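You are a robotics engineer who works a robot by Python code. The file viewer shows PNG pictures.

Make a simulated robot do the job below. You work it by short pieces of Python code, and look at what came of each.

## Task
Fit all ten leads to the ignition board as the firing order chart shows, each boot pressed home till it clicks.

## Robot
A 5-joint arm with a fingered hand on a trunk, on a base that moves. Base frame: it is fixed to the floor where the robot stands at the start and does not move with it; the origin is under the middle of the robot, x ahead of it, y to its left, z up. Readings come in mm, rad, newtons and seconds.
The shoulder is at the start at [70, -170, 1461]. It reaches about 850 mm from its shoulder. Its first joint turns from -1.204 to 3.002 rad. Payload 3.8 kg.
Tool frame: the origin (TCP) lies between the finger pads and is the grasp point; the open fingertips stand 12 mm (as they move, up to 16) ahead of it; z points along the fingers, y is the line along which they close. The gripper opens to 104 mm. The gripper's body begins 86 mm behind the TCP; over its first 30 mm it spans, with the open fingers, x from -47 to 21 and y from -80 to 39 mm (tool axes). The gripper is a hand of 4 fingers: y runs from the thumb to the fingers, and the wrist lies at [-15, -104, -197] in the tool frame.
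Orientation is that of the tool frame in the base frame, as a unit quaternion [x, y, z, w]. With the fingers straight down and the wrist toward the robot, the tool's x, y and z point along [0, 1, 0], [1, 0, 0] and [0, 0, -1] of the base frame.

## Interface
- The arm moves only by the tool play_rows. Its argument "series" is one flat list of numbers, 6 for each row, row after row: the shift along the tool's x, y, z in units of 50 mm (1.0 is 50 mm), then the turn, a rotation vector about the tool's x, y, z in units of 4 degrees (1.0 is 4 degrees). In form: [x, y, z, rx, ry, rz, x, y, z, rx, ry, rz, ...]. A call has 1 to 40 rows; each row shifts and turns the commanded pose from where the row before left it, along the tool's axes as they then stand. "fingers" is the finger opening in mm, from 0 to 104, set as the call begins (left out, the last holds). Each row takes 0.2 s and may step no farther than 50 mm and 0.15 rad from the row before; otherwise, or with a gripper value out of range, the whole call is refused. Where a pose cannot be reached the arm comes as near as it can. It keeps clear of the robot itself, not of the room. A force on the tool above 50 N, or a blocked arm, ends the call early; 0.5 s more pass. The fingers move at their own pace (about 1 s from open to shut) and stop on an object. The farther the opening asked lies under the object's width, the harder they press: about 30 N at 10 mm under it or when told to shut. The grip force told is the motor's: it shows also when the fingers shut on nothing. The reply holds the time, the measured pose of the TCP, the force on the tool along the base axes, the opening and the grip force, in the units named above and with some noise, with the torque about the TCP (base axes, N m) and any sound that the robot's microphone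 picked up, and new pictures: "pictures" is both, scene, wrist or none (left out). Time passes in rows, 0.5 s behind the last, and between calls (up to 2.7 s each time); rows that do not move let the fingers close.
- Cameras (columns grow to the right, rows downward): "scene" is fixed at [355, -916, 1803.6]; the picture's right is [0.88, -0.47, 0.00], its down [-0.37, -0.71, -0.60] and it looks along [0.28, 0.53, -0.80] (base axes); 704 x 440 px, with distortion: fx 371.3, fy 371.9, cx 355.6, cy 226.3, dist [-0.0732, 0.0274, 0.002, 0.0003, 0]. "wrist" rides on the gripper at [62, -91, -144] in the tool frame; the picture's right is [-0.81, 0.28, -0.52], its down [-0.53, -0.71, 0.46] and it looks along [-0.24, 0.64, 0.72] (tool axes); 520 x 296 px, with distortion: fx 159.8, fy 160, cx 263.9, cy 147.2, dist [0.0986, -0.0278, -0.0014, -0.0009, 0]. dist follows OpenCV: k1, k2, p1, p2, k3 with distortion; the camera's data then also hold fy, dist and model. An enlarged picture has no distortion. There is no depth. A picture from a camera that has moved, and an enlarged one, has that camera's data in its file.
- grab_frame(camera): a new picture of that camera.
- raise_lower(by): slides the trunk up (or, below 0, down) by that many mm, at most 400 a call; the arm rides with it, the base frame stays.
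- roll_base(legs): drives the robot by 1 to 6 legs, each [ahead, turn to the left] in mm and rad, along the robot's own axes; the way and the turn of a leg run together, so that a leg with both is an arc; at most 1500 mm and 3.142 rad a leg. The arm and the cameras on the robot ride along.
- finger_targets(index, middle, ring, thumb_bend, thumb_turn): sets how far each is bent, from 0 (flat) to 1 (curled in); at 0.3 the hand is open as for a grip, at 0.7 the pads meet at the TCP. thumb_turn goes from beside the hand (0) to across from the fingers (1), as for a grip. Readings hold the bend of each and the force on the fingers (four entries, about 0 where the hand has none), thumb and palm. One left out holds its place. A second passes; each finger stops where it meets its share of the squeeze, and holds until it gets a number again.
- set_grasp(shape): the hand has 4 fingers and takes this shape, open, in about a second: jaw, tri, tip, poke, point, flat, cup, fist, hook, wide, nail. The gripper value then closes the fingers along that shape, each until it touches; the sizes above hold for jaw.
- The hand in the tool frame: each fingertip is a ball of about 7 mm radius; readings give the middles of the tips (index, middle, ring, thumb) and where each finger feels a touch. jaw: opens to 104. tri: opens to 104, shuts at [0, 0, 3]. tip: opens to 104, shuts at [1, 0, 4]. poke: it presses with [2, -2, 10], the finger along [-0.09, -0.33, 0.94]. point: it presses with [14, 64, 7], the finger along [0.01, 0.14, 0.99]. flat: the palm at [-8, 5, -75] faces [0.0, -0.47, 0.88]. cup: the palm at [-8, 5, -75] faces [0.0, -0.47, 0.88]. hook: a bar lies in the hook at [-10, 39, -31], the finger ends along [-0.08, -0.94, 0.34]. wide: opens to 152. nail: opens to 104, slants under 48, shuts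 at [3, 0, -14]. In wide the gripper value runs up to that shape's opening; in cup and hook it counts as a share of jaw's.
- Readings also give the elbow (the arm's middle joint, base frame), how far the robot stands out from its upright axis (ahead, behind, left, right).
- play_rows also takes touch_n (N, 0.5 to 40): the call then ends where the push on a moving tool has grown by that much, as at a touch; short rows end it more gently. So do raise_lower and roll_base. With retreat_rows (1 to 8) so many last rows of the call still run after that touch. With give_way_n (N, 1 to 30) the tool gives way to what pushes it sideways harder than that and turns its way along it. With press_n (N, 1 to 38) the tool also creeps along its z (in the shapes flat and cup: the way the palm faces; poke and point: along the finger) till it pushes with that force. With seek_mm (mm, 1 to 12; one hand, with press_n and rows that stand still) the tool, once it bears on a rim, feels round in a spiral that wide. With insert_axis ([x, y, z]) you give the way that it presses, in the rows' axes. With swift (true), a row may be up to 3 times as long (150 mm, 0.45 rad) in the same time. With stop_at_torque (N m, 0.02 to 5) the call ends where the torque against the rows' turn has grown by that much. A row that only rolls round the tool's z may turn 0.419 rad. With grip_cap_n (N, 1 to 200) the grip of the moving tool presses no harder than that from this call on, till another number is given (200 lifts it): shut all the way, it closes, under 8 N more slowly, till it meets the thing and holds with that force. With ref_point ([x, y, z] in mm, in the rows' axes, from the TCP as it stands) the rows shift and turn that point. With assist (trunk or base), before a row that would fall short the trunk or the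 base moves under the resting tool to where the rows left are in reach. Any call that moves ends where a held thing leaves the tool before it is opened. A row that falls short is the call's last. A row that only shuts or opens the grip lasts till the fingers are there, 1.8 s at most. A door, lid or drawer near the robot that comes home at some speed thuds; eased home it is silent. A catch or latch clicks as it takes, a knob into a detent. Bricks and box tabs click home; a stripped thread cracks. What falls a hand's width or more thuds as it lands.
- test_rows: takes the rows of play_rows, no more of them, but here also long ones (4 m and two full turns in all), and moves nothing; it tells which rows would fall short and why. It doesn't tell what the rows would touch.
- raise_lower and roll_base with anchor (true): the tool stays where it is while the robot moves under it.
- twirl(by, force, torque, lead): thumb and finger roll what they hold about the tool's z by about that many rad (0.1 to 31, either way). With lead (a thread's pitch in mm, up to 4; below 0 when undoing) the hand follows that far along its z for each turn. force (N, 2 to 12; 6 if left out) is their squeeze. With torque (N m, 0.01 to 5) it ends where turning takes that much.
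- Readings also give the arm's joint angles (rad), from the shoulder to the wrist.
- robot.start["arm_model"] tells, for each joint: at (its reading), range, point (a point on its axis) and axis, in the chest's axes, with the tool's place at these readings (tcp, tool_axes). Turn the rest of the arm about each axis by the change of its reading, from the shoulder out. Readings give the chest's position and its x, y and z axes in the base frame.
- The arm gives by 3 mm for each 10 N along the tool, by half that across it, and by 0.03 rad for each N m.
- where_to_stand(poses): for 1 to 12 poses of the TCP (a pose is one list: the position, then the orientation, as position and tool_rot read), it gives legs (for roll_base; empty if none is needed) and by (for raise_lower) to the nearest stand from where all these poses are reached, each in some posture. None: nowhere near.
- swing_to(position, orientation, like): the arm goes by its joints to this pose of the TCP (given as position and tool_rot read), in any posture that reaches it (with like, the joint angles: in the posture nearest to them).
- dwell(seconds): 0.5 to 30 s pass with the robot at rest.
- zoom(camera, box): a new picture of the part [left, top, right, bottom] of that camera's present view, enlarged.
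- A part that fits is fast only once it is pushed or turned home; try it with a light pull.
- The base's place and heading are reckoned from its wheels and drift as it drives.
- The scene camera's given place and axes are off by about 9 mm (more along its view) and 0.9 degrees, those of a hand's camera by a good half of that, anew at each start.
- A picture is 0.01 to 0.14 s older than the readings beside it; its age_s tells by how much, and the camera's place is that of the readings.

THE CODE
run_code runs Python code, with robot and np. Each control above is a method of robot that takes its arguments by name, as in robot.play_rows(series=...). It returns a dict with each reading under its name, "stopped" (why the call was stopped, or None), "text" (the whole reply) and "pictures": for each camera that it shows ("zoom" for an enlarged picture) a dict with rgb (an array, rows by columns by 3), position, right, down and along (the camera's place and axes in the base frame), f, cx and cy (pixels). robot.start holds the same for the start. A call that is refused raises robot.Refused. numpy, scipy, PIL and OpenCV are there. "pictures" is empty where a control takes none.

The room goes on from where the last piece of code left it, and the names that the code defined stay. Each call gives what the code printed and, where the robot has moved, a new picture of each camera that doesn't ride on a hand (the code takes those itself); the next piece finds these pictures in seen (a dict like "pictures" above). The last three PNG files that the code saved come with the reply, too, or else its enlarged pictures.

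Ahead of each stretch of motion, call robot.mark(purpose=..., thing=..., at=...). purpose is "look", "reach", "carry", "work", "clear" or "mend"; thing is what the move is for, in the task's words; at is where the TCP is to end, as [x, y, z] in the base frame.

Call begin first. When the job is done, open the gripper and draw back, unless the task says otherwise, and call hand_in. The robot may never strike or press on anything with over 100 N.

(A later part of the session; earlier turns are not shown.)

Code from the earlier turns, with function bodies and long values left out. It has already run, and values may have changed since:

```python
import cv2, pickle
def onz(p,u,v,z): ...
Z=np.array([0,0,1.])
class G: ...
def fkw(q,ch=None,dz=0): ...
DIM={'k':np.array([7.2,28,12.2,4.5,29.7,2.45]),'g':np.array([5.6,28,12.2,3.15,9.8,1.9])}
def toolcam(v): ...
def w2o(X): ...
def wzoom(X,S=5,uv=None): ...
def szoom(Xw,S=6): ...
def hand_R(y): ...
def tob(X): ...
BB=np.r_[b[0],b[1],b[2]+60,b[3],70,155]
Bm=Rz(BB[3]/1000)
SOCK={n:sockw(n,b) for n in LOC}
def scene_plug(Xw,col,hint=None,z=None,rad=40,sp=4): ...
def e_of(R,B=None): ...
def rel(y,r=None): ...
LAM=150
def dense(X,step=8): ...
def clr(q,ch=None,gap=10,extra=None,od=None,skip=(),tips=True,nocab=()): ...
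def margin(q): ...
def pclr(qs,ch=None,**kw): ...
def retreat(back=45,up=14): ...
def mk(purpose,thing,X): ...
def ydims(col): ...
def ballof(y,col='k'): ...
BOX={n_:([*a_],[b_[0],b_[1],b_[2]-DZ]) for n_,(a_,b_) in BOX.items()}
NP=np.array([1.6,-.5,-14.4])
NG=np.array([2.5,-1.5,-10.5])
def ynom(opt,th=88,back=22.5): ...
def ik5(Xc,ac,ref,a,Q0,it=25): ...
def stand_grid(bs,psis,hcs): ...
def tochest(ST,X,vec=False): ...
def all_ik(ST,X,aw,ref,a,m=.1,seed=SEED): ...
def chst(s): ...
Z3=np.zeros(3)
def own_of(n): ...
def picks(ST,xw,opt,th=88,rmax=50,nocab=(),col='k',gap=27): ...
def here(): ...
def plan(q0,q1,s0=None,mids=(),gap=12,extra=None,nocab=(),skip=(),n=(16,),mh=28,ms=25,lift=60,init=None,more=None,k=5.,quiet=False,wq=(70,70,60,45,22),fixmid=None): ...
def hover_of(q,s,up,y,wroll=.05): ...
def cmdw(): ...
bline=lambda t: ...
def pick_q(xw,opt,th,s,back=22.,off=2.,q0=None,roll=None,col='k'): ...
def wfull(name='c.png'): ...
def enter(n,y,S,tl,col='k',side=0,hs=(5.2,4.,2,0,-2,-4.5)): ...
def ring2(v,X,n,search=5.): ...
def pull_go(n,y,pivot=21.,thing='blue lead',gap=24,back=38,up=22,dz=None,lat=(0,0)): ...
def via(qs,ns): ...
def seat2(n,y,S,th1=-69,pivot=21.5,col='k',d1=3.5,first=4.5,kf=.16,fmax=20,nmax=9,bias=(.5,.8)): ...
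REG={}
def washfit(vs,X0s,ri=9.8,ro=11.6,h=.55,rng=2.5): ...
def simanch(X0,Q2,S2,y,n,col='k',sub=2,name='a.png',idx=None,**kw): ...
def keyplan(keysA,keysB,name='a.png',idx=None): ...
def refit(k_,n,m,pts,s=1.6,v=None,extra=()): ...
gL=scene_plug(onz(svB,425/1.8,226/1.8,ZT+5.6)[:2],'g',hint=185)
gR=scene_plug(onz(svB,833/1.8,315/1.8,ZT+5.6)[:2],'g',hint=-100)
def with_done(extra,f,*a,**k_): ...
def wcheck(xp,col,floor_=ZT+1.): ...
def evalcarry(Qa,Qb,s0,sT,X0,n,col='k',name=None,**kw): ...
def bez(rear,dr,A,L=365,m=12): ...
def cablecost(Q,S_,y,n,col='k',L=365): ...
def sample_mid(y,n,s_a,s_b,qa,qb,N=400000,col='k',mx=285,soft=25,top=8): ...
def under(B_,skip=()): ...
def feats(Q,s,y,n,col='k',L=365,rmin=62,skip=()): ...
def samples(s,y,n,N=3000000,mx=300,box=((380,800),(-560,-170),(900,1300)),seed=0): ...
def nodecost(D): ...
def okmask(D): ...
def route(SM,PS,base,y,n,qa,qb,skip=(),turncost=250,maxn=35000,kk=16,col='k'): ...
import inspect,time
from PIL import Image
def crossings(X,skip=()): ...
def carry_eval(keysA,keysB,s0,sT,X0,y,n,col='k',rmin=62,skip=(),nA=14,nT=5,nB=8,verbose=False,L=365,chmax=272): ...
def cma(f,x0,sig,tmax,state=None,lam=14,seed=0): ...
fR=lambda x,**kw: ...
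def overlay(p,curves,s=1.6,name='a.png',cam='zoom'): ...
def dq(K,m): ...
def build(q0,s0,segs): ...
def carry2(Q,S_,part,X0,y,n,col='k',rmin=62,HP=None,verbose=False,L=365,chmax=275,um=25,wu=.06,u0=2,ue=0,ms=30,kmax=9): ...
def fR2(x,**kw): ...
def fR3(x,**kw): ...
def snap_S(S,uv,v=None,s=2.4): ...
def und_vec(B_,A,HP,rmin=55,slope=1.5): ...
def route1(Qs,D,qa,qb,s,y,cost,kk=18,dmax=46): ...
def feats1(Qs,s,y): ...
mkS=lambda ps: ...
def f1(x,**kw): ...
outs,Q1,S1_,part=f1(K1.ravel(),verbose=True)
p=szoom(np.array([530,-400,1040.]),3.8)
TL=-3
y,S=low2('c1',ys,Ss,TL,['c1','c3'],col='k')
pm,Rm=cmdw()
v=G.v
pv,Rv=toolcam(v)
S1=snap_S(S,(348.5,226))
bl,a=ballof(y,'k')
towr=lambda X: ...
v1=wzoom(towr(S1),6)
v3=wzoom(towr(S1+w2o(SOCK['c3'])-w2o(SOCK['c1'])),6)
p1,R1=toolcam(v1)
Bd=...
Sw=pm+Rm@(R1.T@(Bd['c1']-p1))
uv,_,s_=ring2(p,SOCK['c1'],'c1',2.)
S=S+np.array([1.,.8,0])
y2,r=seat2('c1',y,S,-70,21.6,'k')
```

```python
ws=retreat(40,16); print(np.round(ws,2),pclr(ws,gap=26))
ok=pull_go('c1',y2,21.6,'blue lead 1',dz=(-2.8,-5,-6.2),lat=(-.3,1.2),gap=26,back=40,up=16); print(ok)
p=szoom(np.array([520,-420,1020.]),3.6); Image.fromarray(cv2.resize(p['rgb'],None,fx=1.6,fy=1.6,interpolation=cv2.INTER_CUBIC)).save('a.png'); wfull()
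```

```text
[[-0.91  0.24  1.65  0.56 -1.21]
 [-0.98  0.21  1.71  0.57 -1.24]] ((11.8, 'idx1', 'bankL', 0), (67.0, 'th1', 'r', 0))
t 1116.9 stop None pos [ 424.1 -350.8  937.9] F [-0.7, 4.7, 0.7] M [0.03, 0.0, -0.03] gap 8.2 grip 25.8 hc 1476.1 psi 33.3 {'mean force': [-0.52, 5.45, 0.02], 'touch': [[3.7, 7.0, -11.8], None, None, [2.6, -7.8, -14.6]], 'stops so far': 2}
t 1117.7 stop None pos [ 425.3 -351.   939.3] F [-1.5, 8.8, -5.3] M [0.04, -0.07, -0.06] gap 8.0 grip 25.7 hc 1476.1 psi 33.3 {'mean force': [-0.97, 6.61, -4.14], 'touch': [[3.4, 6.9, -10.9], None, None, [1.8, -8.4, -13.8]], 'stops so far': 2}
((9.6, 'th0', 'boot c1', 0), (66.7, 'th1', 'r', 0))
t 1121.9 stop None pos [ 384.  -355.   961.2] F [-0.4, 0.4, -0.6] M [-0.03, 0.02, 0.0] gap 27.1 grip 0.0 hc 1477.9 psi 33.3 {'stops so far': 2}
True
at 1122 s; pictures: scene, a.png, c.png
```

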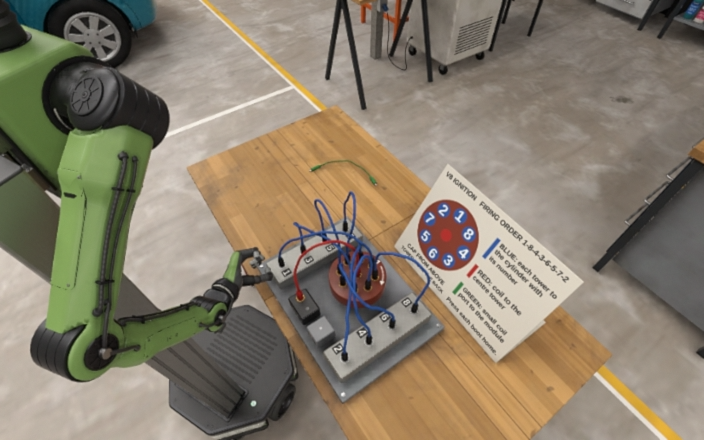

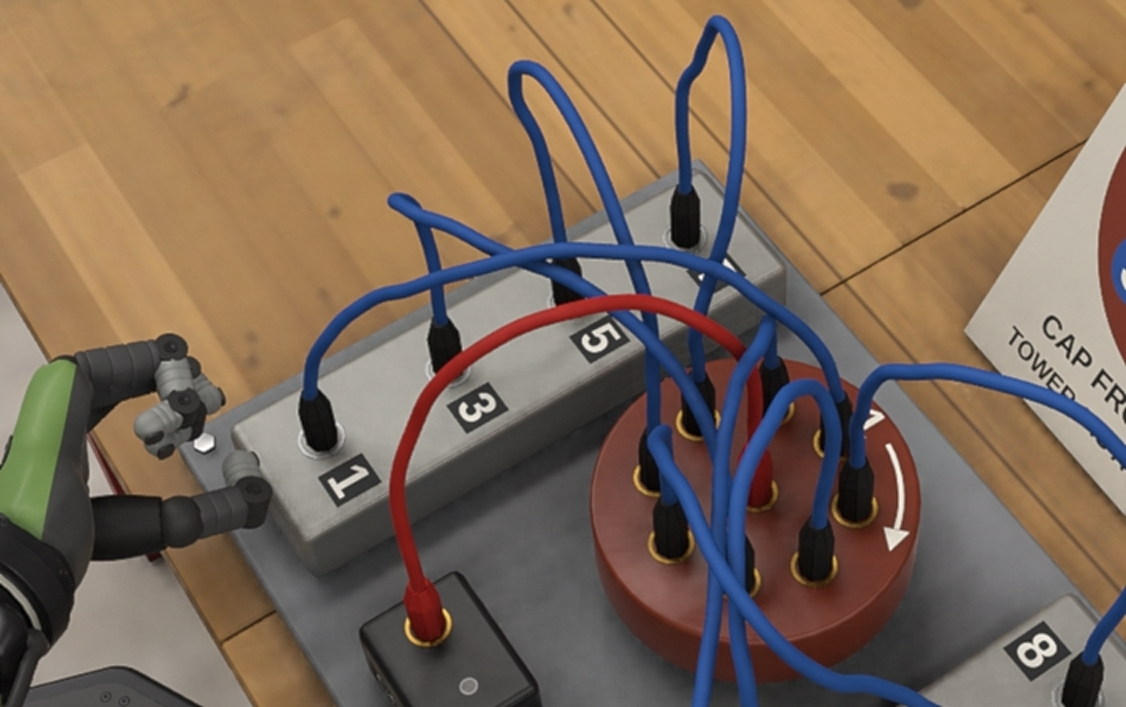

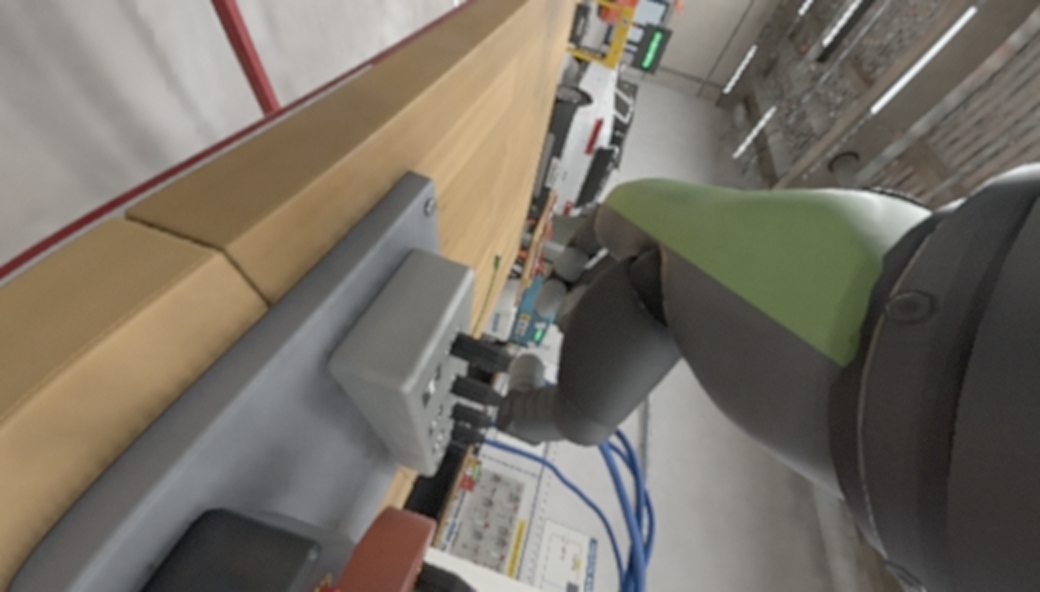

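```python
sv=p
G.cab['1']=dense(outs[26][::-1]*1.,8)
refit('1','T1','c1',[(843,400),(828,365),(790,322),(740,283),(680,260),(610,250),(550,252),(490,266),(440,281),(380,296),(340,320),(316,355),(310,390)],s=1.6,v=p)
refit('3','T3','c3',[(718,480),(712,430),(690,388),(650,343),(600,302),(540,268),(480,240),(430,218),(398,202),(422,225),(435,270),(441,315)],s=1.6,v=p)
refit('5','T5','c5',[(655,420),(652,340),(638,280),(612,200),(580,125),(548,80),(522,68),(516,90),(535,135),(548,190),(558,235)],s=1.6,v=p)
overlay(p,[(C,(255,255,0)) for C in G.cab.values()])
print(DIM,ydims('g'),gL,gR,NP,NG)
pg=szoom(np.array([740,-60,865.]),6); Image.fromarray(cv2.resize(pg['rgb'],None,fx=2,fy=2,interpolation=cv2.INTER_CUBIC)).save('b.png')
```

```text
cost 26.2
1 top [ 540. -422. 1085.]
cost 43.6
3 top [ 509. -418. 1092.]
cost 40.5
5 top [ 552. -372. 1114.]
{'k': array([ 7.2 , 28.  , 12.2 ,  4.5 , 30.  ,  3.15]), 'g': array([ 5.6 , 28.  , 12.2 ,  3.15,  9.9 ,  1.95])} [ 5.6  28.   12.2   3.15  9.9   1.95] [654.63  10.64 865.68 188.81   0.     0.  ] [ 822.59 -153.1   865.67  -93.47    0.      0.  ] [  1.6  -0.5 -14.4] [  2.5  -1.5 -10.5]
at 1122 s; pictures: a.png, b.png
```

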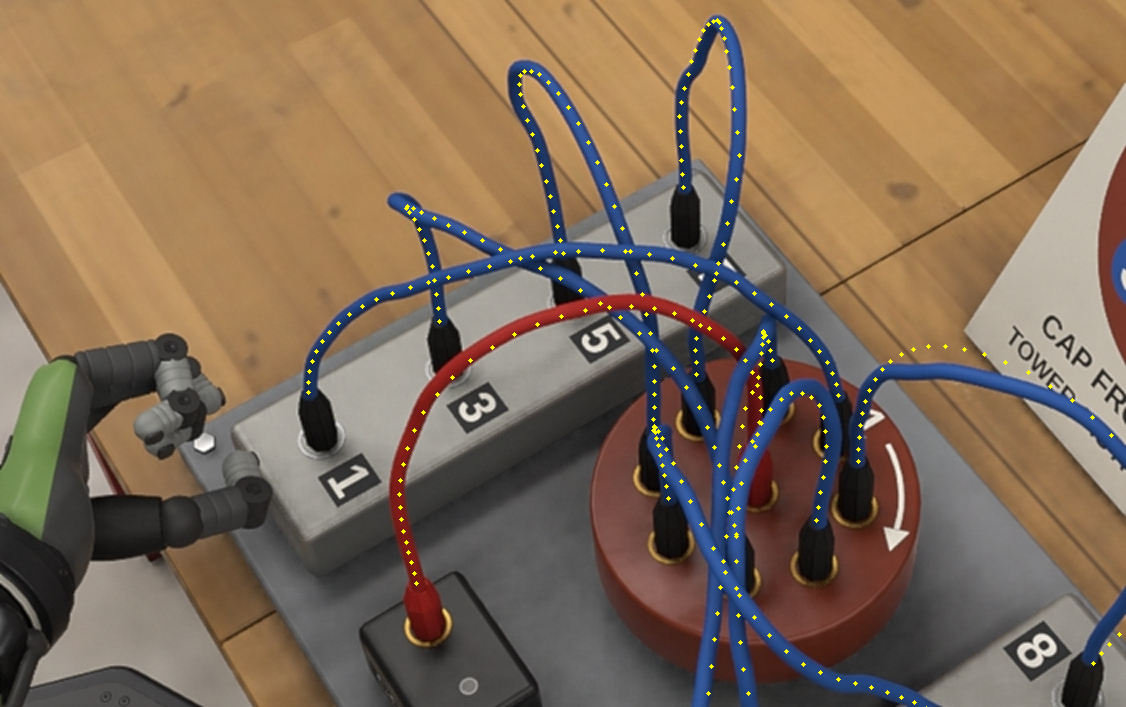

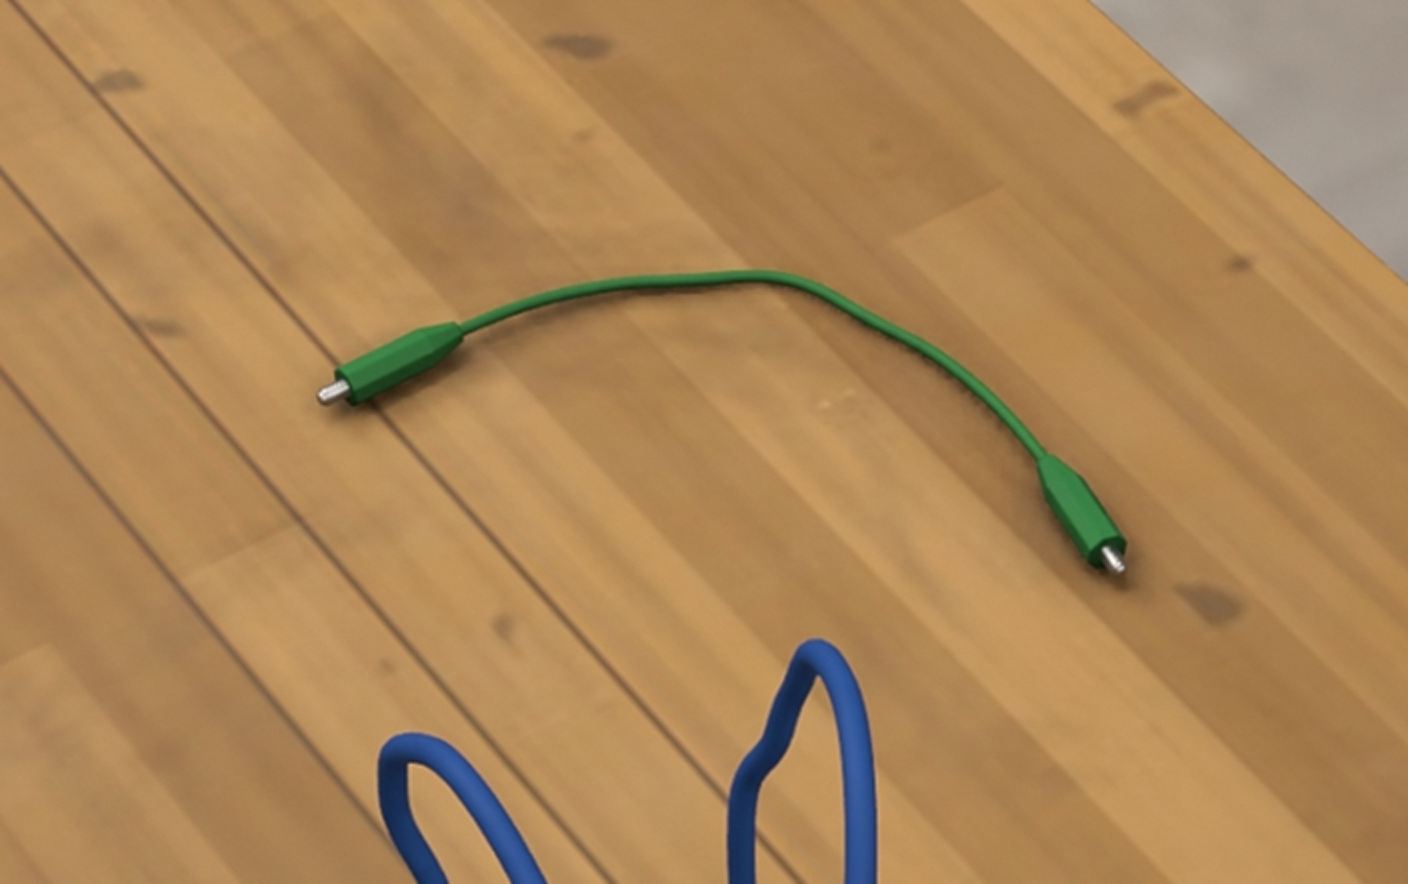

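```python
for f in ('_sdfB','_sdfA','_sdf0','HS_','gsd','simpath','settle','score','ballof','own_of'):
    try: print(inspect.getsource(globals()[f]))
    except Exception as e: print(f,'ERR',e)
print(BB,Bm,{n:tob(SOCK[n]).round(1) for n in ('coil','coilS','mod','c2','c1','C')},LAM)
xl=scene_plug(gL[:3],'g',hint=189); xr=scene_plug(gR[:3],'g',hint=-93)
```

```text
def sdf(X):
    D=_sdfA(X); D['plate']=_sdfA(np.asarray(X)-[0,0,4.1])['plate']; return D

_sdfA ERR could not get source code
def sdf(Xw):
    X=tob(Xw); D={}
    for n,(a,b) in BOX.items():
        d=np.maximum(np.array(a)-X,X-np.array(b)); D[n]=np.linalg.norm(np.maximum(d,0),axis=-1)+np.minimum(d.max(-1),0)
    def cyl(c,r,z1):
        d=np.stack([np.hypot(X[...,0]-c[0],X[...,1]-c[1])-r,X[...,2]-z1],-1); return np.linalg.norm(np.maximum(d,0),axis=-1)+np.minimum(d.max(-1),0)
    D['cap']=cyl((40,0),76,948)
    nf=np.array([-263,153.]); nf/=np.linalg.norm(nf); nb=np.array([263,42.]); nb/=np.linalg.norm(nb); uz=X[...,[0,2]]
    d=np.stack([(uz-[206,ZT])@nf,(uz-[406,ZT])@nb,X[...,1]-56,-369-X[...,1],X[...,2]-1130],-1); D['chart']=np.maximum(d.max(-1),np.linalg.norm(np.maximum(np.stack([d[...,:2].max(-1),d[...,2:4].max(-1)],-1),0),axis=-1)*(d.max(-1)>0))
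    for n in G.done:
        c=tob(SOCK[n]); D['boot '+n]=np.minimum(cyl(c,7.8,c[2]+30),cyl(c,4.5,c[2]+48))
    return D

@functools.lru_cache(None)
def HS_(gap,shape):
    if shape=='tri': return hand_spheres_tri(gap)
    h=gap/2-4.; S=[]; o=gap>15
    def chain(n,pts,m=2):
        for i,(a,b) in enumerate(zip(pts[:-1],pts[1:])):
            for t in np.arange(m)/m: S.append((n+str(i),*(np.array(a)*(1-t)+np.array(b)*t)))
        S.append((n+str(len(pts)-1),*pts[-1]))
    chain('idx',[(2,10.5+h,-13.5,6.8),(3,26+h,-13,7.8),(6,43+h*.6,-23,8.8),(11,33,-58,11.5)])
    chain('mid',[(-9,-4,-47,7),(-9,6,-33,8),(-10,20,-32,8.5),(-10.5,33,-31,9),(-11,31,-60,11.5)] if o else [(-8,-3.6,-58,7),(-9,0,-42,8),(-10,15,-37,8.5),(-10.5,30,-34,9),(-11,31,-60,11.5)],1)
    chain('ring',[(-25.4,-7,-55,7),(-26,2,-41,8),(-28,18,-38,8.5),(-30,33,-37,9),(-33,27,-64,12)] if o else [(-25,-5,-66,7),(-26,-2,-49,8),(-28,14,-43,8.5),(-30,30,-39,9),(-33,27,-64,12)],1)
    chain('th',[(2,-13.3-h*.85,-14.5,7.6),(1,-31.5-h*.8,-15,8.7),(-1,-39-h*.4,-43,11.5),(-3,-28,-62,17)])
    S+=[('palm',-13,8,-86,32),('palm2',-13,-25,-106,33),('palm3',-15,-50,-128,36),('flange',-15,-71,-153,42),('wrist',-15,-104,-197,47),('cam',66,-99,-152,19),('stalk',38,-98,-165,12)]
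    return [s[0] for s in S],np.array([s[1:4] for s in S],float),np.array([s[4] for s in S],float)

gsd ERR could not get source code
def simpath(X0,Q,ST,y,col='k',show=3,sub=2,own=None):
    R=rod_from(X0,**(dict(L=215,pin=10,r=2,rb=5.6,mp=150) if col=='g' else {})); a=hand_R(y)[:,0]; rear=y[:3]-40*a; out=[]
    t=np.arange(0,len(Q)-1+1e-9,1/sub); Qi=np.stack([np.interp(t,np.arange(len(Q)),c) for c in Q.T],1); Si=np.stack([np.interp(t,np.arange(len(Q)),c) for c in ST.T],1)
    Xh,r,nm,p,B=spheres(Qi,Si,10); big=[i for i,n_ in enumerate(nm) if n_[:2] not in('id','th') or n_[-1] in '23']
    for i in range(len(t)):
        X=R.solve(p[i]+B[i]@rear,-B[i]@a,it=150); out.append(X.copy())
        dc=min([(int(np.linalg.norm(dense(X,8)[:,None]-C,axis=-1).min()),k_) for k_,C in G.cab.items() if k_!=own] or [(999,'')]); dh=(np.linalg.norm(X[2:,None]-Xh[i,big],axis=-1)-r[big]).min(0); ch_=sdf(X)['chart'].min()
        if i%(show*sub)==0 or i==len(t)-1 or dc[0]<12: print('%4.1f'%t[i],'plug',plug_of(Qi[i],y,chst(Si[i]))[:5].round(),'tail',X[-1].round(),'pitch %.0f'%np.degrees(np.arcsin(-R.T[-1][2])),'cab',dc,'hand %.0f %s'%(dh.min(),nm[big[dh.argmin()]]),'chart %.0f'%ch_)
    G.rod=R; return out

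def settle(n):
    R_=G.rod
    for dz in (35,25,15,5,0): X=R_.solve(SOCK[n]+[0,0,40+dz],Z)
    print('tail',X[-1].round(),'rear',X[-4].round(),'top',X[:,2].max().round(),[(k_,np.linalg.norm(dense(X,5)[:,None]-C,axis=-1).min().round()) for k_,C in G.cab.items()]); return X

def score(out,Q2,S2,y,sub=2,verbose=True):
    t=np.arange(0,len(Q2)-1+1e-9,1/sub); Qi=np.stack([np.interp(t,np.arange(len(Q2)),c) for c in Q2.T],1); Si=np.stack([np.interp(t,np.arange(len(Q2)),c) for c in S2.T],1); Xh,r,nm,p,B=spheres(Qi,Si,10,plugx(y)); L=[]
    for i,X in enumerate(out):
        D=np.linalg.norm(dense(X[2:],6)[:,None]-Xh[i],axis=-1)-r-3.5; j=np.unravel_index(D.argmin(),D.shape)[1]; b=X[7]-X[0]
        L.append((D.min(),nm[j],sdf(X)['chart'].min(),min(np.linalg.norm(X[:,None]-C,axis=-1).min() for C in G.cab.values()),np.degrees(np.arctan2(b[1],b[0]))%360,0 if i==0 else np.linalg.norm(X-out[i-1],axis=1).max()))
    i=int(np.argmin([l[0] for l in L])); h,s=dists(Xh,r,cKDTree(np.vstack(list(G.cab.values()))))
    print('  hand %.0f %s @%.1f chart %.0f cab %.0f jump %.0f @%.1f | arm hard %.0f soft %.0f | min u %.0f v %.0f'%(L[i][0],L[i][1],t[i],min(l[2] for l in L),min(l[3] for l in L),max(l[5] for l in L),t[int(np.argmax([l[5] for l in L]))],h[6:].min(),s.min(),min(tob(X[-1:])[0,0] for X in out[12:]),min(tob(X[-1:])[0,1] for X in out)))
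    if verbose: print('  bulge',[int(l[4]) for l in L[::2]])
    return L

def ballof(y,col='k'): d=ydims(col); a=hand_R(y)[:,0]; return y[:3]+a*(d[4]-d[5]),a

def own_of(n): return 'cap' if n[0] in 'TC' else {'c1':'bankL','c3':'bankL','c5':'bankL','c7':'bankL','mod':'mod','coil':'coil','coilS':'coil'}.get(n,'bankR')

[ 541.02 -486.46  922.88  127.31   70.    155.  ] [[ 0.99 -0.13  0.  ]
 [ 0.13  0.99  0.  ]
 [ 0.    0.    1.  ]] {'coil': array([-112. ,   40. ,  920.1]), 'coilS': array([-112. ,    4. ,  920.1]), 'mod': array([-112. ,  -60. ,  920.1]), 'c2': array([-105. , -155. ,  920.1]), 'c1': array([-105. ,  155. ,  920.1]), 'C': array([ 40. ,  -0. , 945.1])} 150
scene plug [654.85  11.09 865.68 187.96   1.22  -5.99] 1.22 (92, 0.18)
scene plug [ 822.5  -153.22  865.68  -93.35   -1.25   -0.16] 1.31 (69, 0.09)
at 1122 s; pictures: 2277_zoom.png, 2278_zoom.png
```

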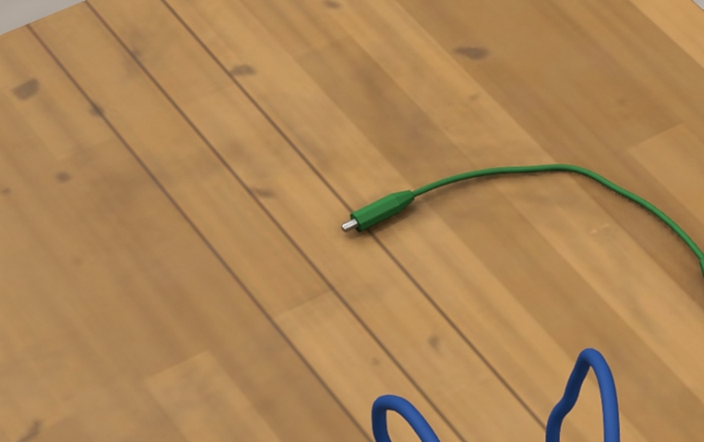

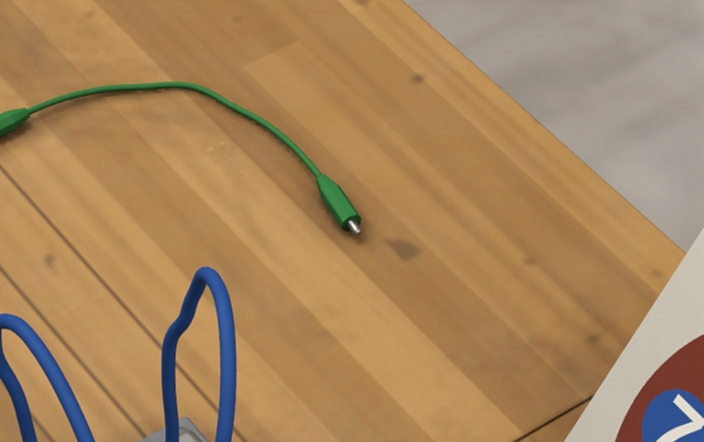

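```python
print({k_:v_ for k_,v_ in BOX.items()}); gL=xl.copy(); gL[4:]=0; gR=xr.copy(); gR[4:]=0
def inserts2(ST,n,col='g',p0=14,p1=18,back=22.,gap=7,opt='B'):
    y=ynom(opt,90-p1,back); y0=ynom(opt,90-p0,back); Lp=ydims(col)[4]; out=[]
    H=all_ik(ST,SOCK[n]-[0,0,2],-Z,y[:3],hand_R(y)[:,0],m=.05)
    for s,L_ in zip(ST,H):
        o=[]
        for q,Rw in L_:
            q0,err,_,R0_=ik5(tochest(s[None],SOCK[n]+[0,0,Lp+12]),-Z[None],y0[:3],hand_R(y0)[:,0],q[None],it=8)
            if err[0]>.05 or margin(q0[0])<.03: continue
            h,so=clr(q,chst(s),gap,od=Z3,skip=('boot '+n,own_of(n))); h0,s0=clr(q0[0],chst(s),gap,od=Z3); h2=clr(q,chst(s),gap+10,od=Z3,skip=('boot '+n,own_of(n)))[0]; ho=clr(q,chst(s),gap,od=Z3,skip=('boot '+n,))[0]
            o.append(dict(q=q,q0=q0[0],e=round(e_of(Rw)),hard=min(h,h0),opened=h2,own=ho[0],soft=min(so,s0)))
        out.append(o)
    return out
for n,ex in (('coilS',[]),('mod',['coilS']),('mod',[]),('coilS',['mod'])):
    print('==',n,ex)
    for t in (40,-40,-120):
        ST_=stand_grid([bline(t)+[7,0]],[10,25,35,45,52,58,65,72],[1480]); I_=with_done(ex,inserts2,ST_,n)
        for s,o in zip(ST_,I_):
            for a in o:
                if a['hard'][0]>-3 and a['q'][1]>0: print(t,int(s[2]),a['q0'].round(2).tolist(),'e',a['e'],a['hard'],a['opened'],a['soft'])
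```

```text
{'table': ([-190, -531, 700], [467, 766, np.float64(860.080521597213)]), 'plate': ([-160, -226, 800], [162, 229, 871.2]), 'bankL': ([-139, 111, 800], [139, 190, 920.2]), 'bankR': ([-139, -190, 800], [139, -111, 920.2]), 'coil': ([-139, -16, 800], [-85, 58, 920.2]), 'mod': ([-139, -87, 800], [-85, -36, 920.2])}
== coilS []
40 35 [-0.93, 0.63, 1.17, 1.22, -1.05] e 19 (-2.8, 'idx1', 'boot coil') (-5.3, 'idx1', 'boot coil') (3.6, 'idx1', 'r')
40 45 [-0.95, 0.59, 0.96, 1.44, -1.08] e 28 (1.0, 'idx1', 'boot coil') (-0.3, 'idx1', 'boot coil') (7.3, 'idx1', 'r')
40 52 [-0.93, 0.54, 0.78, 1.59, -1.11] e 33 (3.2, 'idx1', 'boot coil') (2.3, 'idx1', 'boot coil') (9.3, 'idx1', 'r')
40 58 [-0.89, 0.48, 0.58, 1.74, -1.12] e 35 (4.5, 'idx1', 'boot coil') (3.9, 'idx1', 'boot coil') (10.6, 'idx1', 'r')
-40 45 [-1.0, 0.53, 1.3, 1.14, -1.14] e 26 (0.3, 'idx1', 'boot coil') (-1.2, 'idx1', 'boot coil') (6.7, 'idx1', 'r')
-40 52 [-1.02, 0.52, 1.18, 1.27, -1.16] e 33 (3.5, 'idx1', 'boot coil') (2.7, 'idx1', 'boot coil') (9.7, 'idx1', 'r')
-40 58 [-1.03, 0.49, 1.07, 1.38, -1.17] e 38 (5.9, 'idx1', 'boot coil') (5.6, 'idx1', 'boot coil') (11.9, 'idx1', 'r')
-40 65 [-1.03, 0.44, 0.93, 1.51, -1.2] e 43 (8.2, 'idx1', 'boot coil') (8.3, 'idx1', 'boot coil') (14.1, 'idx1', 'r')
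-40 72 [-1.0, 0.38, 0.75, 1.66, -1.21] e 48 (5.1, 'cam', 'bankR') (8.7, 'cam', 'bankR') (15.9, 'idx1', 'r')
-120 45 [-0.99, 0.37, 1.55, 0.84, -1.22] e 19 (-2.6, 'idx1', 'boot coil') (-5.0, 'idx1', 'boot coil') (3.4, 'idx1', 'r')
-120 52 [-1.02, 0.41, 1.46, 0.98, -1.21] e 29 (1.4, 'idx1', 'boot coil') (0.2, 'idx1', 'boot coil') (7.5, 'idx1', 'r')
-120 58 [-1.05, 0.43, 1.38, 1.09, -1.21] e 36 (4.7, 'idx1', 'boot coil') (4.1, 'idx1', 'boot coil') (10.7, 'idx1', 'r')
-120 65 [-1.07, 0.42, 1.27, 1.21, -1.22] e 43 (8.0, 'idx1', 'boot coil') (8.1, 'idx1', 'boot coil') (14.0, 'idx1', 'r')
-120 72 [-1.08, 0.39, 1.16, 1.33, -1.24] e 49 (1.8, 'cam', 'bankR') (4.2, 'cam', 'bankR') (16.7, 'idx1', 'r')
== mod ['coilS']
40 10 [-0.73, 0.61, 1.42, 0.77, -0.97] e -13 (1.7, 'idx2', 'boot coilS') (-0.9, 'idx2', 'boot coilS') (41.6, 'idx2', 'r')
40 25 [-0.83, 0.7, 1.11, 1.2, -0.96] e 9 (7.9, 'idx2', 'boot coilS') (5.6, 'idx2', 'boot coilS') (47.7, 'idx2', 'r')
40 35 [-0.85, 0.67, 0.87, 1.45, -0.99] e 18 (11.8, 'idx2', 'coil') (11.6, 'idx2', 'coil') (43.0, 'th2', '2')
40 45 [-0.8, 0.59, 0.54, 1.71, -1.02] e 24 (12.3, 'idx2', 'coil') (11.8, 'idx2', 'coil') (39.5, 'th2', '2')
-40 10 [-0.76, 0.38, 1.63, 0.53, -1.15] e -19 (0.1, 'idx2', 'boot coilS') (-1.4, 'idx2', 'boot coilS') (39.6, 'idx2', 'r')
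-40 25 [-0.88, 0.59, 1.41, 0.93, -1.05] e 6 (6.0, 'idx2', 'boot coilS') (3.5, 'idx2', 'boot coilS') (46.2, 'idx2', 'r')
-40 35 [-0.94, 0.62, 1.23, 1.16, -1.06] e 18 (11.9, 'idx2', 'coil') (11.6, 'idx2', 'coil') (42.8, 'th2', '2')
-40 45 [-0.97, 0.59, 1.04, 1.37, -1.09] e 28 (12.9, 'idx2', 'coil') (12.2, 'idx2', 'coil') (37.1, 'th2', '2')
-40 52 [-0.96, 0.54, 0.88, 1.52, -1.12] e 33 (14.3, 'idx2', 'coil') (13.5, 'idx2', 'coil') (34.8, 'th2', '2')
-40 58 [-0.94, 0.49, 0.71, 1.65, -1.14] e 37 (15.6, 'idx2', 'coil') (14.8, 'idx2', 'coil') (33.5, 'th2', '2')
-40 65 [-0.86, 0.42, 0.42, 1.85, -1.15] e 39 (16.5, 'idx2', 'coil') (15.8, 'idx2', 'coil') (32.7, 'th2', '2')
-120 25 [-0.88, 0.34, 1.63, 0.65, -1.2] e -3 (2.2, 'idx2', 'boot coilS') (-0.8, 'idx2', 'boot coilS') (42.6, 'idx2', 'r')
-120 35 [-0.95, 0.47, 1.5, 0.87, -1.15] e 12 (10.4, 'idx2', 'boot coilS') (8.3, 'idx2', 'boot coilS') (47.5, 'th2', '2')
-120 45 [-1.01, 0.51, 1.36, 1.08, -1.15] e 25 (12.5, 'idx2', 'coil') (11.9, 'idx2', 'coil') (38.6, 'th2', '2')
-120 52 [-1.03, 0.5, 1.25, 1.21, -1.17] e 33 (14.1, 'idx2', 'coil') (13.4, 'idx2', 'coil') (35.0, 'th2', '2')
-120 58 [-1.04, 0.48, 1.14, 1.32, -1.18] e 38 (16.2, 'idx2', 'coil') (15.5, 'idx2', 'coil') (33.0, 'th2', '2')
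-120 65 [-1.04, 0.44, 1.01, 1.45, -1.2] e 44 (18.9, 'idx2', 'coil') (18.1, 'idx1', 'coil') (29.9, 'palm3', '2')
-120 72 [-1.03, 0.39, 0.85, 1.58, -1.22] e 48 (21.5, 'th1', 'bankR') (20.0, 'idx1', 'coil') (22.6, 'palm3', '2')
== mod []
40 10 [-0.73, 0.61, 1.42, 0.77, -0.97] e -13 (11.6, 'idx2', 'coil') (11.6, 'idx2', 'coil') (41.6, 'idx2', 'r')
40 25 [-0.83, 0.7, 1.11, 1.2, -0.96] e 9 (11.6, 'idx2', 'coil') (11.6, 'idx2', 'coil') (47.7, 'idx2', 'r')
40 35 [-0.85, 0.67, 0.87, 1.45, -0.99] e 18 (11.8, 'idx2', 'coil') (11.6, 'idx2', 'coil') (43.0, 'th2', '2')
40 45 [-0.8, 0.59, 0.54, 1.71, -1.02] e 24 (12.3, 'idx2', 'coil') (11.8, 'idx2', 'coil') (39.5, 'th2', '2')
-40 10 [-0.76, 0.38, 1.63, 0.53, -1.15] e -19 (11.6, 'idx2', 'coil') (11.6, 'idx2', 'coil') (39.6, 'idx2', 'r')
-40 25 [-0.88, 0.59, 1.41, 0.93, -1.05] e 6 (11.6, 'idx2', 'coil') (11.6, 'idx2', 'coil') (46.2, 'idx2', 'r')
-40 35 [-0.94, 0.62, 1.23, 1.16, -1.06] e 18 (11.9, 'idx2', 'coil') (11.6, 'idx2', 'coil') (42.8, 'th2', '2')
-40 45 [-0.97, 0.59, 1.04, 1.37, -1.09] e 28 (12.9, 'idx2', 'coil') (12.2, 'idx2', 'coil') (37.1, 'th2', '2')
-40 52 [-0.96, 0.54, 0.88, 1.52, -1.12] e 33 (14.3, 'idx2', 'coil') (13.5, 'idx2', 'coil') (34.8, 'th2', '2')
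-40 58 [-0.94, 0.49, 0.71, 1.65, -1.14] e 37 (15.6, 'idx2', 'coil') (14.8, 'idx2', 'coil') (33.5, 'th2', '2')
-40 65 [-0.86, 0.42, 0.42, 1.85, -1.15] e 39 (16.5, 'idx2', 'coil') (15.8, 'idx2', 'coil') (32.7, 'th2', '2')
-120 10 [-0.75, 0.03, 1.72, 0.41, -1.4] e -28 (11.6, 'idx2', 'coil') (11.6, 'idx2', 'coil') (33.6, 'idx3', 'r')
-120 25 [-0.88, 0.34, 1.63, 0.65, -1.2] e -3 (11.6, 'idx2', 'coil') (11.6, 'idx2', 'coil') (42.6, 'idx2', 'r')
-120 35 [-0.95, 0.47, 1.5, 0.87, -1.15] e 12 (11.6, 'idx2', 'coil') (11.6, 'idx2', 'coil') (47.5, 'th2', '2')
-120 45 [-1.01, 0.51, 1.36, 1.08, -1.15] e 25 (12.5, 'idx2', 'coil') (11.9, 'idx2', 'coil') (38.6, 'th2', '2')
-120 52 [-1.03, 0.5, 1.25, 1.21, -1.17] e 33 (14.1, 'idx2', 'coil') (13.4, 'idx2', 'coil') (35.0, 'th2', '2')
-120 58 [-1.04, 0.48, 1.14, 1.32, -1.18] e 38 (16.2, 'idx2', 'coil') (15.5, 'idx2', 'coil') (33.0, 'th2', '2')
-120 65 [-1.04, 0.44, 1.01, 1.45, -1.2] e 44 (18.9, 'idx2', 'coil') (18.1, 'idx1', 'coil') (29.9, 'palm3', '2')
-120 72 [-1.03, 0.39, 0.85, 1.58, -1.22] e 48 (21.5, 'th1', 'bankR') (20.0, 'idx1', 'coil') (22.6, 'palm3', '2')
== coilS ['mod']
40 35 [-0.93, 0.63, 1.17, 1.22, -1.05] e 19 (-2.8, 'idx1', 'boot coil') (-5.3, 'idx1', 'boot coil') (3.6, 'idx1', 'r')
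40 45 [-0.95, 0.59, 0.96, 1.44, -1.08] e 28 (1.0, 'idx1', 'boot coil') (-0.3, 'idx1', 'boot coil') (7.3, 'idx1', 'r')
40 52 [-0.93, 0.54, 0.78, 1.59, -1.11] e 33 (1.8, 'th2', 'boot mod') (-0.1, 'th2', 'boot mod') (9.3, 'idx1', 'r')
40 58 [-0.89, 0.48, 0.58, 1.74, -1.12] e 35 (0.3, 'th2', 'boot mod') (-1.6, 'th2', 'boot mod') (10.6, 'idx1', 'r')
-40 45 [-1.0, 0.53, 1.3, 1.14, -1.14] e 26 (0.3, 'idx1', 'boot coil') (-1.2, 'idx1', 'boot coil') (6.7, 'idx1', 'r')
-40 52 [-1.02, 0.52, 1.18, 1.27, -1.16] e 33 (1.4, 'th2', 'boot mod') (-0.5, 'th2', 'boot mod') (9.7, 'idx1', 'r')
-40 58 [-1.03, 0.49, 1.07, 1.38, -1.17] e 38 (-0.9, 'th2', 'boot mod') (-2.8, 'th2', 'boot mod') (11.9, 'idx1', 'r')
-40 65 [-1.03, 0.44, 0.93, 1.51, -1.2] e 43 (-2.2, 'th2', 'boot mod') (-3.8, 'th2', 'boot mod') (14.1, 'idx1', 'r')
-40 72 [-1.0, 0.38, 0.75, 1.66, -1.21] e 48 (-2.4, 'th2', 'boot mod') (-3.6, 'th2', 'boot mod') (15.9, 'idx1', 'r')
-120 45 [-0.99, 0.37, 1.55, 0.84, -1.22] e 19 (-2.6, 'idx1', 'boot coil') (-5.0, 'idx1', 'boot coil') (3.4, 'idx1', 'r')
-120 52 [-1.02, 0.41, 1.46, 0.98, -1.21] e 29 (1.4, 'idx1', 'boot coil') (0.2, 'idx1', 'boot coil') (7.5, 'idx1', 'r')
-120 58 [-1.05, 0.43, 1.38, 1.09, -1.21] e 36 (0.2, 'th2', 'boot mod') (-1.7, 'th2', 'boot mod') (10.7, 'idx1', 'r')
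-120 65 [-1.07, 0.42, 1.27, 1.21, -1.22] e 43 (-2.2, 'th2', 'boot mod') (-3.8, 'th2', 'boot mod') (14.0, 'idx1', 'r')
at 1122 s; pictures: none, as the robot has not moved
```

```python
t0=time.time(); res=[]
for t in (40,100,150):
    b=here()[:2] if t==40 else bline(t)+[7,0]
    ST_=stand_grid([b],np.arange(60,126,5),np.arange(1160,1481,40))
    for th in (66,74,82,88):
        P_=picks(ST_,gL,'B',th=th,rmax=14,gap=22)
        for s,o in zip(ST_,P_):
            for a in o: res.append((t,int(s[2]),int(s[3]),th,a))
print(time.time()-t0,len(res))
for t,ps,hc,th,a in res:
    if abs(a['roll'])<=7 and a['soft'][0]>15 and a['q'][1]>0: print(t,ps,hc,th,a['q'].round(2).tolist(),a['roll'],a['hard'],a['soft'])
```

```text
1.69234037399292 58
40 110 1320 66 [-0.97, 1.09, 0.59, 1.21, 1.51] -1 (-0.6, 'idx1', 'table') (150.8, 'elbow', '5')
40 110 1320 66 [-0.89, 1.05, 0.5, 1.28, 1.46] 3 (-1.7, 'th1', 'table') (139.6, 'elbow', '5')
40 95 1320 74 [-1.04, 1.39, 1.07, 0.75, 1.51] -4 (-2.3, 'idx1', 'table') (159.1, 'elbow', '5')
40 110 1360 74 [-0.94, 1.04, 0.67, 1.01, 1.38] 0 (0.0, 'idx1', 'table') (157.8, 'elbow', '5')
40 115 1360 74 [-0.99, 1.01, 0.6, 1.03, 1.42] -5 (-2.7, 'idx1', 'table') (176.0, 'elbow', '5')
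40 65 1160 82 [-0.87, 2.16, 1.53, 0.52, 1.77] -5 (-2.9, 'idx1', 'table') (118.4, 'elbow', '7')
40 70 1200 82 [-0.87, 1.92, 1.51, 0.48, 1.62] 0 (0.4, 'idx1', 'table') (101.5, 'elbow', '7')
40 75 1240 82 [-0.9, 1.76, 1.46, 0.47, 1.53] 1 (0.4, 'th1', 'table') (107.3, 'elbow', '7')
40 110 1400 82 [-0.84, 0.95, 0.65, 0.89, 1.2] 3 (-0.7, 'th1', 'table') (155.2, 'elbow', '5')
40 115 1400 82 [-0.92, 0.94, 0.63, 0.87, 1.27] -3 (-1.5, 'idx1', 'table') (178.6, 'elbow', '5')
40 120 1400 82 [-0.92, 0.88, 0.5, 0.94, 1.28] -5 (-2.6, 'idx1', 'table') (189.9, 'elbow', '5')
40 65 1160 88 [-0.77, 2.0, 1.64, 0.36, 1.6] 3 (-0.8, 'th1', 'table') (75.9, 'elbow', '7')
40 85 1320 88 [-0.89, 1.41, 1.35, 0.4, 1.26] 4 (-1.4, 'th1', 'table') (111.2, 'elbow', '7')
40 95 1360 88 [-1.03, 1.34, 1.23, 0.39, 1.32] -5 (-2.8, 'idx1', 'table') (164.5, 'fore2', '7')
40 100 1400 88 [-0.82, 1.04, 0.94, 0.64, 1.08] 6 (-2.6, 'th1', 'table') (126.8, 'fore2', '7')
40 105 1400 88 [-0.96, 1.09, 0.99, 0.54, 1.21] -3 (-1.8, 'idx1', 'table') (166.5, 'fore2', '7')
100 110 1320 66 [-1.04, 1.04, 0.55, 1.26, 1.47] -5 (-2.5, 'idx1', 'table') (183.1, 'elbow', '5')
100 80 1280 74 [-0.95, 1.52, 1.22, 0.77, 1.43] 3 (-1.2, 'th1', 'table') (124.8, 'elbow', '7')
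100 110 1360 74 [-1.05, 1.02, 0.67, 1.03, 1.36] -6 (-3.2, 'idx1', 'table') (196.2, 'elbow', '5')
100 110 1360 74 [-0.86, 0.92, 0.42, 1.25, 1.25] 4 (-2.0, 'th1', 'table') (171.0, 'fore2', '7')
100 115 1360 74 [-1.01, 0.93, 0.5, 1.14, 1.35] -5 (-2.9, 'idx1', 'table') (199.6, 'elbow', '5')
100 115 1360 74 [-0.97, 0.91, 0.45, 1.18, 1.33] -4 (-1.8, 'idx1', 'table') (195.5, 'fore2', '7')
100 60 1160 82 [-0.84, 2.1, 1.56, 0.55, 1.65] -2 (-0.9, 'idx1', 'table') (110.7, 'elbow', '7')
100 65 1200 82 [-0.83, 1.84, 1.52, 0.54, 1.49] 5 (-1.9, 'th1', 'table') (85.5, 'elbow', '7')
100 75 1280 82 [-1.0, 1.69, 1.4, 0.5, 1.44] -2 (-1.0, 'idx1', 'table') (147.4, 'elbow', '7')
100 110 1400 82 [-0.95, 0.94, 0.66, 0.9, 1.19] -3 (-1.3, 'idx1', 'table') (186.8, 'fore2', '7')
100 110 1400 82 [-0.77, 0.85, 0.38, 1.15, 1.08] 7 (-3.0, 'th1', 'table') (166.4, 'fore2', '7')
100 115 1400 82 [-0.98, 0.89, 0.59, 0.93, 1.23] -6 (-3.4, 'idx1', 'table') (202.3, 'fore2', '7')
100 100 1400 88 [-1.0, 1.09, 1.01, 0.57, 1.14] -4 (-2.0, 'idx1', 'table') (175.4, 'fore2', '7')
150 75 1240 66 [-0.93, 1.55, 1.13, 1.05, 1.48] 7 (-3.9, 'th1', 'table') (109.2, 'elbow', '5')
150 60 1160 74 [-0.8, 1.88, 1.43, 0.82, 1.56] 7 (-3.3, 'th1', 'table') (74.3, 'elbow', '5')
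150 75 1280 74 [-1.04, 1.63, 1.25, 0.76, 1.45] -3 (-1.3, 'idx1', 'table') (160.1, 'elbow', '5')
150 60 1200 82 [-0.87, 1.9, 1.52, 0.58, 1.47] 2 (-0.3, 'th1', 'table') (108.9, 'elbow', '5')
150 65 1240 82 [-0.91, 1.75, 1.46, 0.58, 1.38] 3 (-1.0, 'th1', 'table') (116.4, 'elbow', '7')
150 70 1280 82 [-1.03, 1.75, 1.41, 0.52, 1.41] -4 (-2.3, 'idx1', 'table') (163.5, 'fore2', '7')
150 95 1400 88 [-0.97, 1.07, 0.99, 0.65, 1.05] -1 (-0.2, 'idx1', 'table') (170.7, 'fore2', '7')
at 1122 s; pictures: none, as the robot has not moved
```

```python
H_=np.array([l['robot x, y, heading'] for l in G.log if 'robot x, y, heading' in l]); H_[:,2]=np.degrees(H_[:,2]); Zc=np.array([l['chest position'][2] for l in G.log if 'robot x, y, heading' in l])
last=None
for h,z in zip(H_,Zc):
    if h[2]>62 and (last is None or np.abs(np.r_[h,z]-last).max()>8): print(h.round(),round(z)); last=np.r_[h,z]
b=here()[:2]
ST_=stand_grid([b],np.arange(70,112,2),np.arange(1200,1401,10))
for th in (72,76,80):
    P_=picks(ST_,gL,'B',th=th,rmax=2,gap=22)
    for s,o in zip(ST_,P_):
        for a in o:
            if abs(a['roll'])<=1: print(th,s[2:],a['q'].round(2).tolist(),a['roll'],a['hard'],a['soft'][0])
for n,ex in (('coilS',[]),('mod',['coilS'])):
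    ST_=stand_grid([b],[35,45,52,58,64,70],[1480,1450,1420,1390]); I_=with_done(ex,inserts2,ST_,n,p0=12,p1=13)
    for s,o in zip(ST_,I_):
        for a in o:
            if a['hard'][0]>0 and a['q'][1]>0: print(n,s[2:],a['q0'].round(2).tolist(),'e',a['e'],a['hard'],a['opened'],a['own'],a['soft'])
```

```text
[-1.  3. 62.] 1460
[-1.  3. 62.] 1367
[-1.  3. 62.] 1336
[-1.  3. 62.] 1407
[ 0. -3. 81.] 1321
[ 0. -3. 81.] 1300
[ 3. -3. 76.] 1346
[ 3. -3. 76.] 1158
[ 3. -3. 76.] 1339
[  89. -186.  119.] 1451
[  86. -185.   86.] 1438
[  83. -185.   66.] 1479
72 [  74. 1200.] [-0.9, 1.85, 1.35, 0.73, 1.71] -1 (-0.0, 'idx1', 'table') 97.8
72 [  78. 1230.] [-0.93, 1.74, 1.3, 0.73, 1.65] 0 (0.1, 'idx1', 'table') 107.6
72 [ 100. 1330.] [-0.99, 1.25, 0.92, 0.89, 1.47] -1 (-0.5, 'idx1', 'table') 148.3
72 [ 104. 1340.] [-0.98, 1.17, 0.83, 0.95, 1.44] -1 (-0.5, 'idx1', 'table') 151.7
72 [ 110. 1350.] [-0.96, 1.06, 0.66, 1.05, 1.42] -1 (-0.4, 'idx1', 'table') 157.9
76 [  76. 1230.] [-0.92, 1.78, 1.37, 0.62, 1.62] 0 (0.3, 'idx1', 'table') 108.6
76 [  84. 1280.] [-0.97, 1.58, 1.26, 0.65, 1.53] 0 (0.1, 'idx1', 'table') 127.4
76 [  88. 1300.] [-0.98, 1.49, 1.2, 0.67, 1.49] 0 (0.1, 'idx1', 'table') 135.1
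76 [  98. 1340.] [-0.98, 1.26, 1.0, 0.78, 1.4] 0 (0.2, 'idx1', 'table') 146.5
76 [ 110. 1370.] [-0.92, 1.02, 0.67, 0.98, 1.33] 0 (0.5, 'idx1', 'table') 157.3
80 [  72. 1210.] [-0.87, 1.85, 1.47, 0.53, 1.6] 1 (0.2, 'th1', 'table') 96.9
80 [  92. 1330.] [-0.99, 1.38, 1.17, 0.6, 1.4] -1 (-0.3, 'idx1', 'table') 148.5
80 [  94. 1340.] [-0.96, 1.31, 1.11, 0.65, 1.35] 1 (0.3, 'th1', 'table') 140.4
80 [ 100. 1360.] [-0.98, 1.21, 1.01, 0.69, 1.34] -1 (-0.4, 'idx1', 'table') 155.3
80 [ 106. 1380.] [-0.92, 1.06, 0.82, 0.81, 1.28] 1 (0.6, 'th1', 'table') 154.2
coilS [  35. 1420.] [-1.08, 0.84, 1.3, 1.32, -1.08] e 32 (2.8, 'idx1', 'boot coil') (1.9, 'idx1', 'boot coil') 2.8 (10.2, 'idx1', 'r')
coilS [  45. 1480.] [-0.92, 0.57, 0.92, 1.48, -1.11] e 27 (0.5, 'idx1', 'boot coil') (-0.9, 'idx1', 'boot coil') 0.5 (7.1, 'idx1', 'r')
coilS [  45. 1450.] [-1.02, 0.66, 1.04, 1.48, -1.11] e 33 (3.3, 'idx1', 'boot coil') (2.5, 'idx1', 'boot coil') 3.3 (10.0, 'idx1', 'r')
coilS [  45. 1420.] [-1.12, 0.76, 1.14, 1.49, -1.13] e 39 (6.4, 'idx1', 'boot coil') (6.2, 'idx1', 'boot coil') 6.4 (13.4, 'idx1', 'r')
coilS [  52. 1480.] [-0.91, 0.52, 0.73, 1.64, -1.13] e 31 (2.5, 'idx1', 'boot coil') (1.5, 'idx1', 'boot coil') 2.5 (9.0, 'idx1', 'r')
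coilS [  52. 1450.] [-1.02, 0.6, 0.89, 1.61, -1.14] e 37 (5.3, 'idx1', 'boot coil') (4.8, 'idx1', 'boot coil') 5.3 (11.8, 'idx1', 'r')
coilS [  58. 1450.] [-1.0, 0.54, 0.73, 1.74, -1.16] e 40 (6.5, 'idx1', 'boot coil') (6.3, 'idx1', 'boot coil') 6.5 (13.0, 'idx1', 'r')
coilS [  58. 1420.] [-1.12, 0.61, 0.88, 1.71, -1.19] e 46 (2.1, 'cam', 'bankR') (9.6, 'idx1', 'boot coil') 9.3 (15.8, 'idx1', 'r')
mod [  35. 1480.] [-0.82, 0.65, 0.82, 1.5, -1.01] e 17 (10.7, 'idx2', 'coil') (10.5, 'idx2', 'coil') 10.7 (43.5, 'th2', '2')
mod [  35. 1450.] [-0.92, 0.74, 0.93, 1.51, -1.02] e 24 (11.2, 'idx2', 'coil') (10.6, 'idx2', 'coil') 11.2 (39.0, 'th2', '2')
mod [  35. 1420.] [-1.01, 0.83, 1.02, 1.54, -1.03] e 31 (12.4, 'idx2', 'coil') (11.6, 'idx2', 'coil') 12.1 (35.1, 'th2', '2')
mod [  35. 1390.] [-1.09, 0.95, 1.08, 1.59, -1.06] e 38 (15.3, 'idx2', 'coil') (14.6, 'idx2', 'coil') 11.5 (32.1, 'th2', '2')
mod [  45. 1450.] [-0.9, 0.64, 0.66, 1.74, -1.05] e 29 (12.0, 'idx2', 'coil') (11.2, 'idx2', 'coil') 12.0 (36.2, 'th2', '2')
mod [  45. 1420.] [-1.01, 0.73, 0.79, 1.74, -1.08] e 36 (14.2, 'idx2', 'coil') (13.4, 'idx2', 'coil') 11.6 (33.2, 'th2', '2')
mod [  45. 1390.] [-1.11, 0.82, 0.89, 1.75, -1.11] e 43 (17.5, 'idx2', 'coil') (16.9, 'idx2', 'coil') 11.3 (30.0, 'th2', '2')
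mod [  52. 1420.] [-0.97, 0.64, 0.57, 1.89, -1.1] e 37 (14.8, 'idx2', 'coil') (14.0, 'idx2', 'coil') 11.6 (32.7, 'th2', '2')
mod [  52. 1390.] [-1.1, 0.71, 0.72, 1.88, -1.13] e 44 (18.4, 'idx2', 'coil') (17.7, 'idx2', 'coil') 11.3 (28.9, 'palm3', '2')
at 1122 s; pictures: none, as the robot has not moved
```

```python
s0=here(); sG=np.r_[s0[:2],88,1300.]; sGh=np.r_[s0[:2],88,s0[3]]
qP,yg,ro=pick_q(gL,'B',76,sG,back=22.,col='g'); qh=hover_of(qP,sG,36,yg); print(qP.round(2),ro,qh.round(2),clr(qh,chst(sG),24,od=Z3),G.q.round(2))
for name_,mids,n_ in (('turn then trunk at the end',[sGh],(3,14)),('turn and trunk in the middle',[sGh,sG],(8,10))):
    for qm in (G.q+[0,-.03,.05,0,0],np.array([-1.,.7,1.9,.8,-.6]),np.array([-1.,1.,1.6,1.2,.3])):
        init=np.vstack([via([G.q,qm],[n_[0]]),via([qm,qh],[n_[1]])[1:]]); Qa,Qb=plan(G.q,qh,mids=mids,gap=26,n=n_,init=init,lift=0,mh=35,ms=35); print(name_,Qa[-1].round(2),fkw(Qa[-1])[0].round())
```

```text
[-0.99  1.5   1.21  0.66  1.49] -1.2887272121327575 [-1.13  2.    1.39  0.43  1.97] ((23.0, 'idx1', 'table'), (285.1, 'elbow', '5')) [-1.    0.21  1.74  0.56 -1.24]
cost 3421 hard 34 th1 @3 soft 35 wrist @3 top 1066 len 383
turn then trunk at the end [-1.06  0.38  1.83  0.56 -0.18] [ 369. -343.  977.]
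cost 3425 hard 34 th1 @3 soft 34 wrist @3 top 1066 len 384
turn then trunk at the end [-1.06  0.36  1.82  0.58 -0.22] [ 369. -343.  978.]
cost 8002 hard 43 th0 @1 soft 31 th0 @1 top 1099 len 486
turn then trunk at the end [-1.11  1.41  2.05  0.66  0.71] [ 390. -312. 1098.]
cost 27482 hard 27 idx1 @17 soft -2 fore4 @11 top 1085 len 585
turn and trunk in the middle [-1.1  -0.28  2.34  0.01 -1.32] [ 403. -287. 1085.]
cost 58317 hard 13 cam @8 soft -15 fore4 @8 top 1082 len 469
turn and trunk in the middle [-1.12  0.87  2.11  0.52 -0.67] [ 413. -303. 1082.]
cost 4694 hard 28 idx1 @17 soft 31 flange @7 top 1092 len 479
turn and trunk in the middle [-1.05  1.26  2.09  0.53  0.5 ] [ 415. -293. 1092.]
at 1122 s; pictures: none, as the robot has not moved
```

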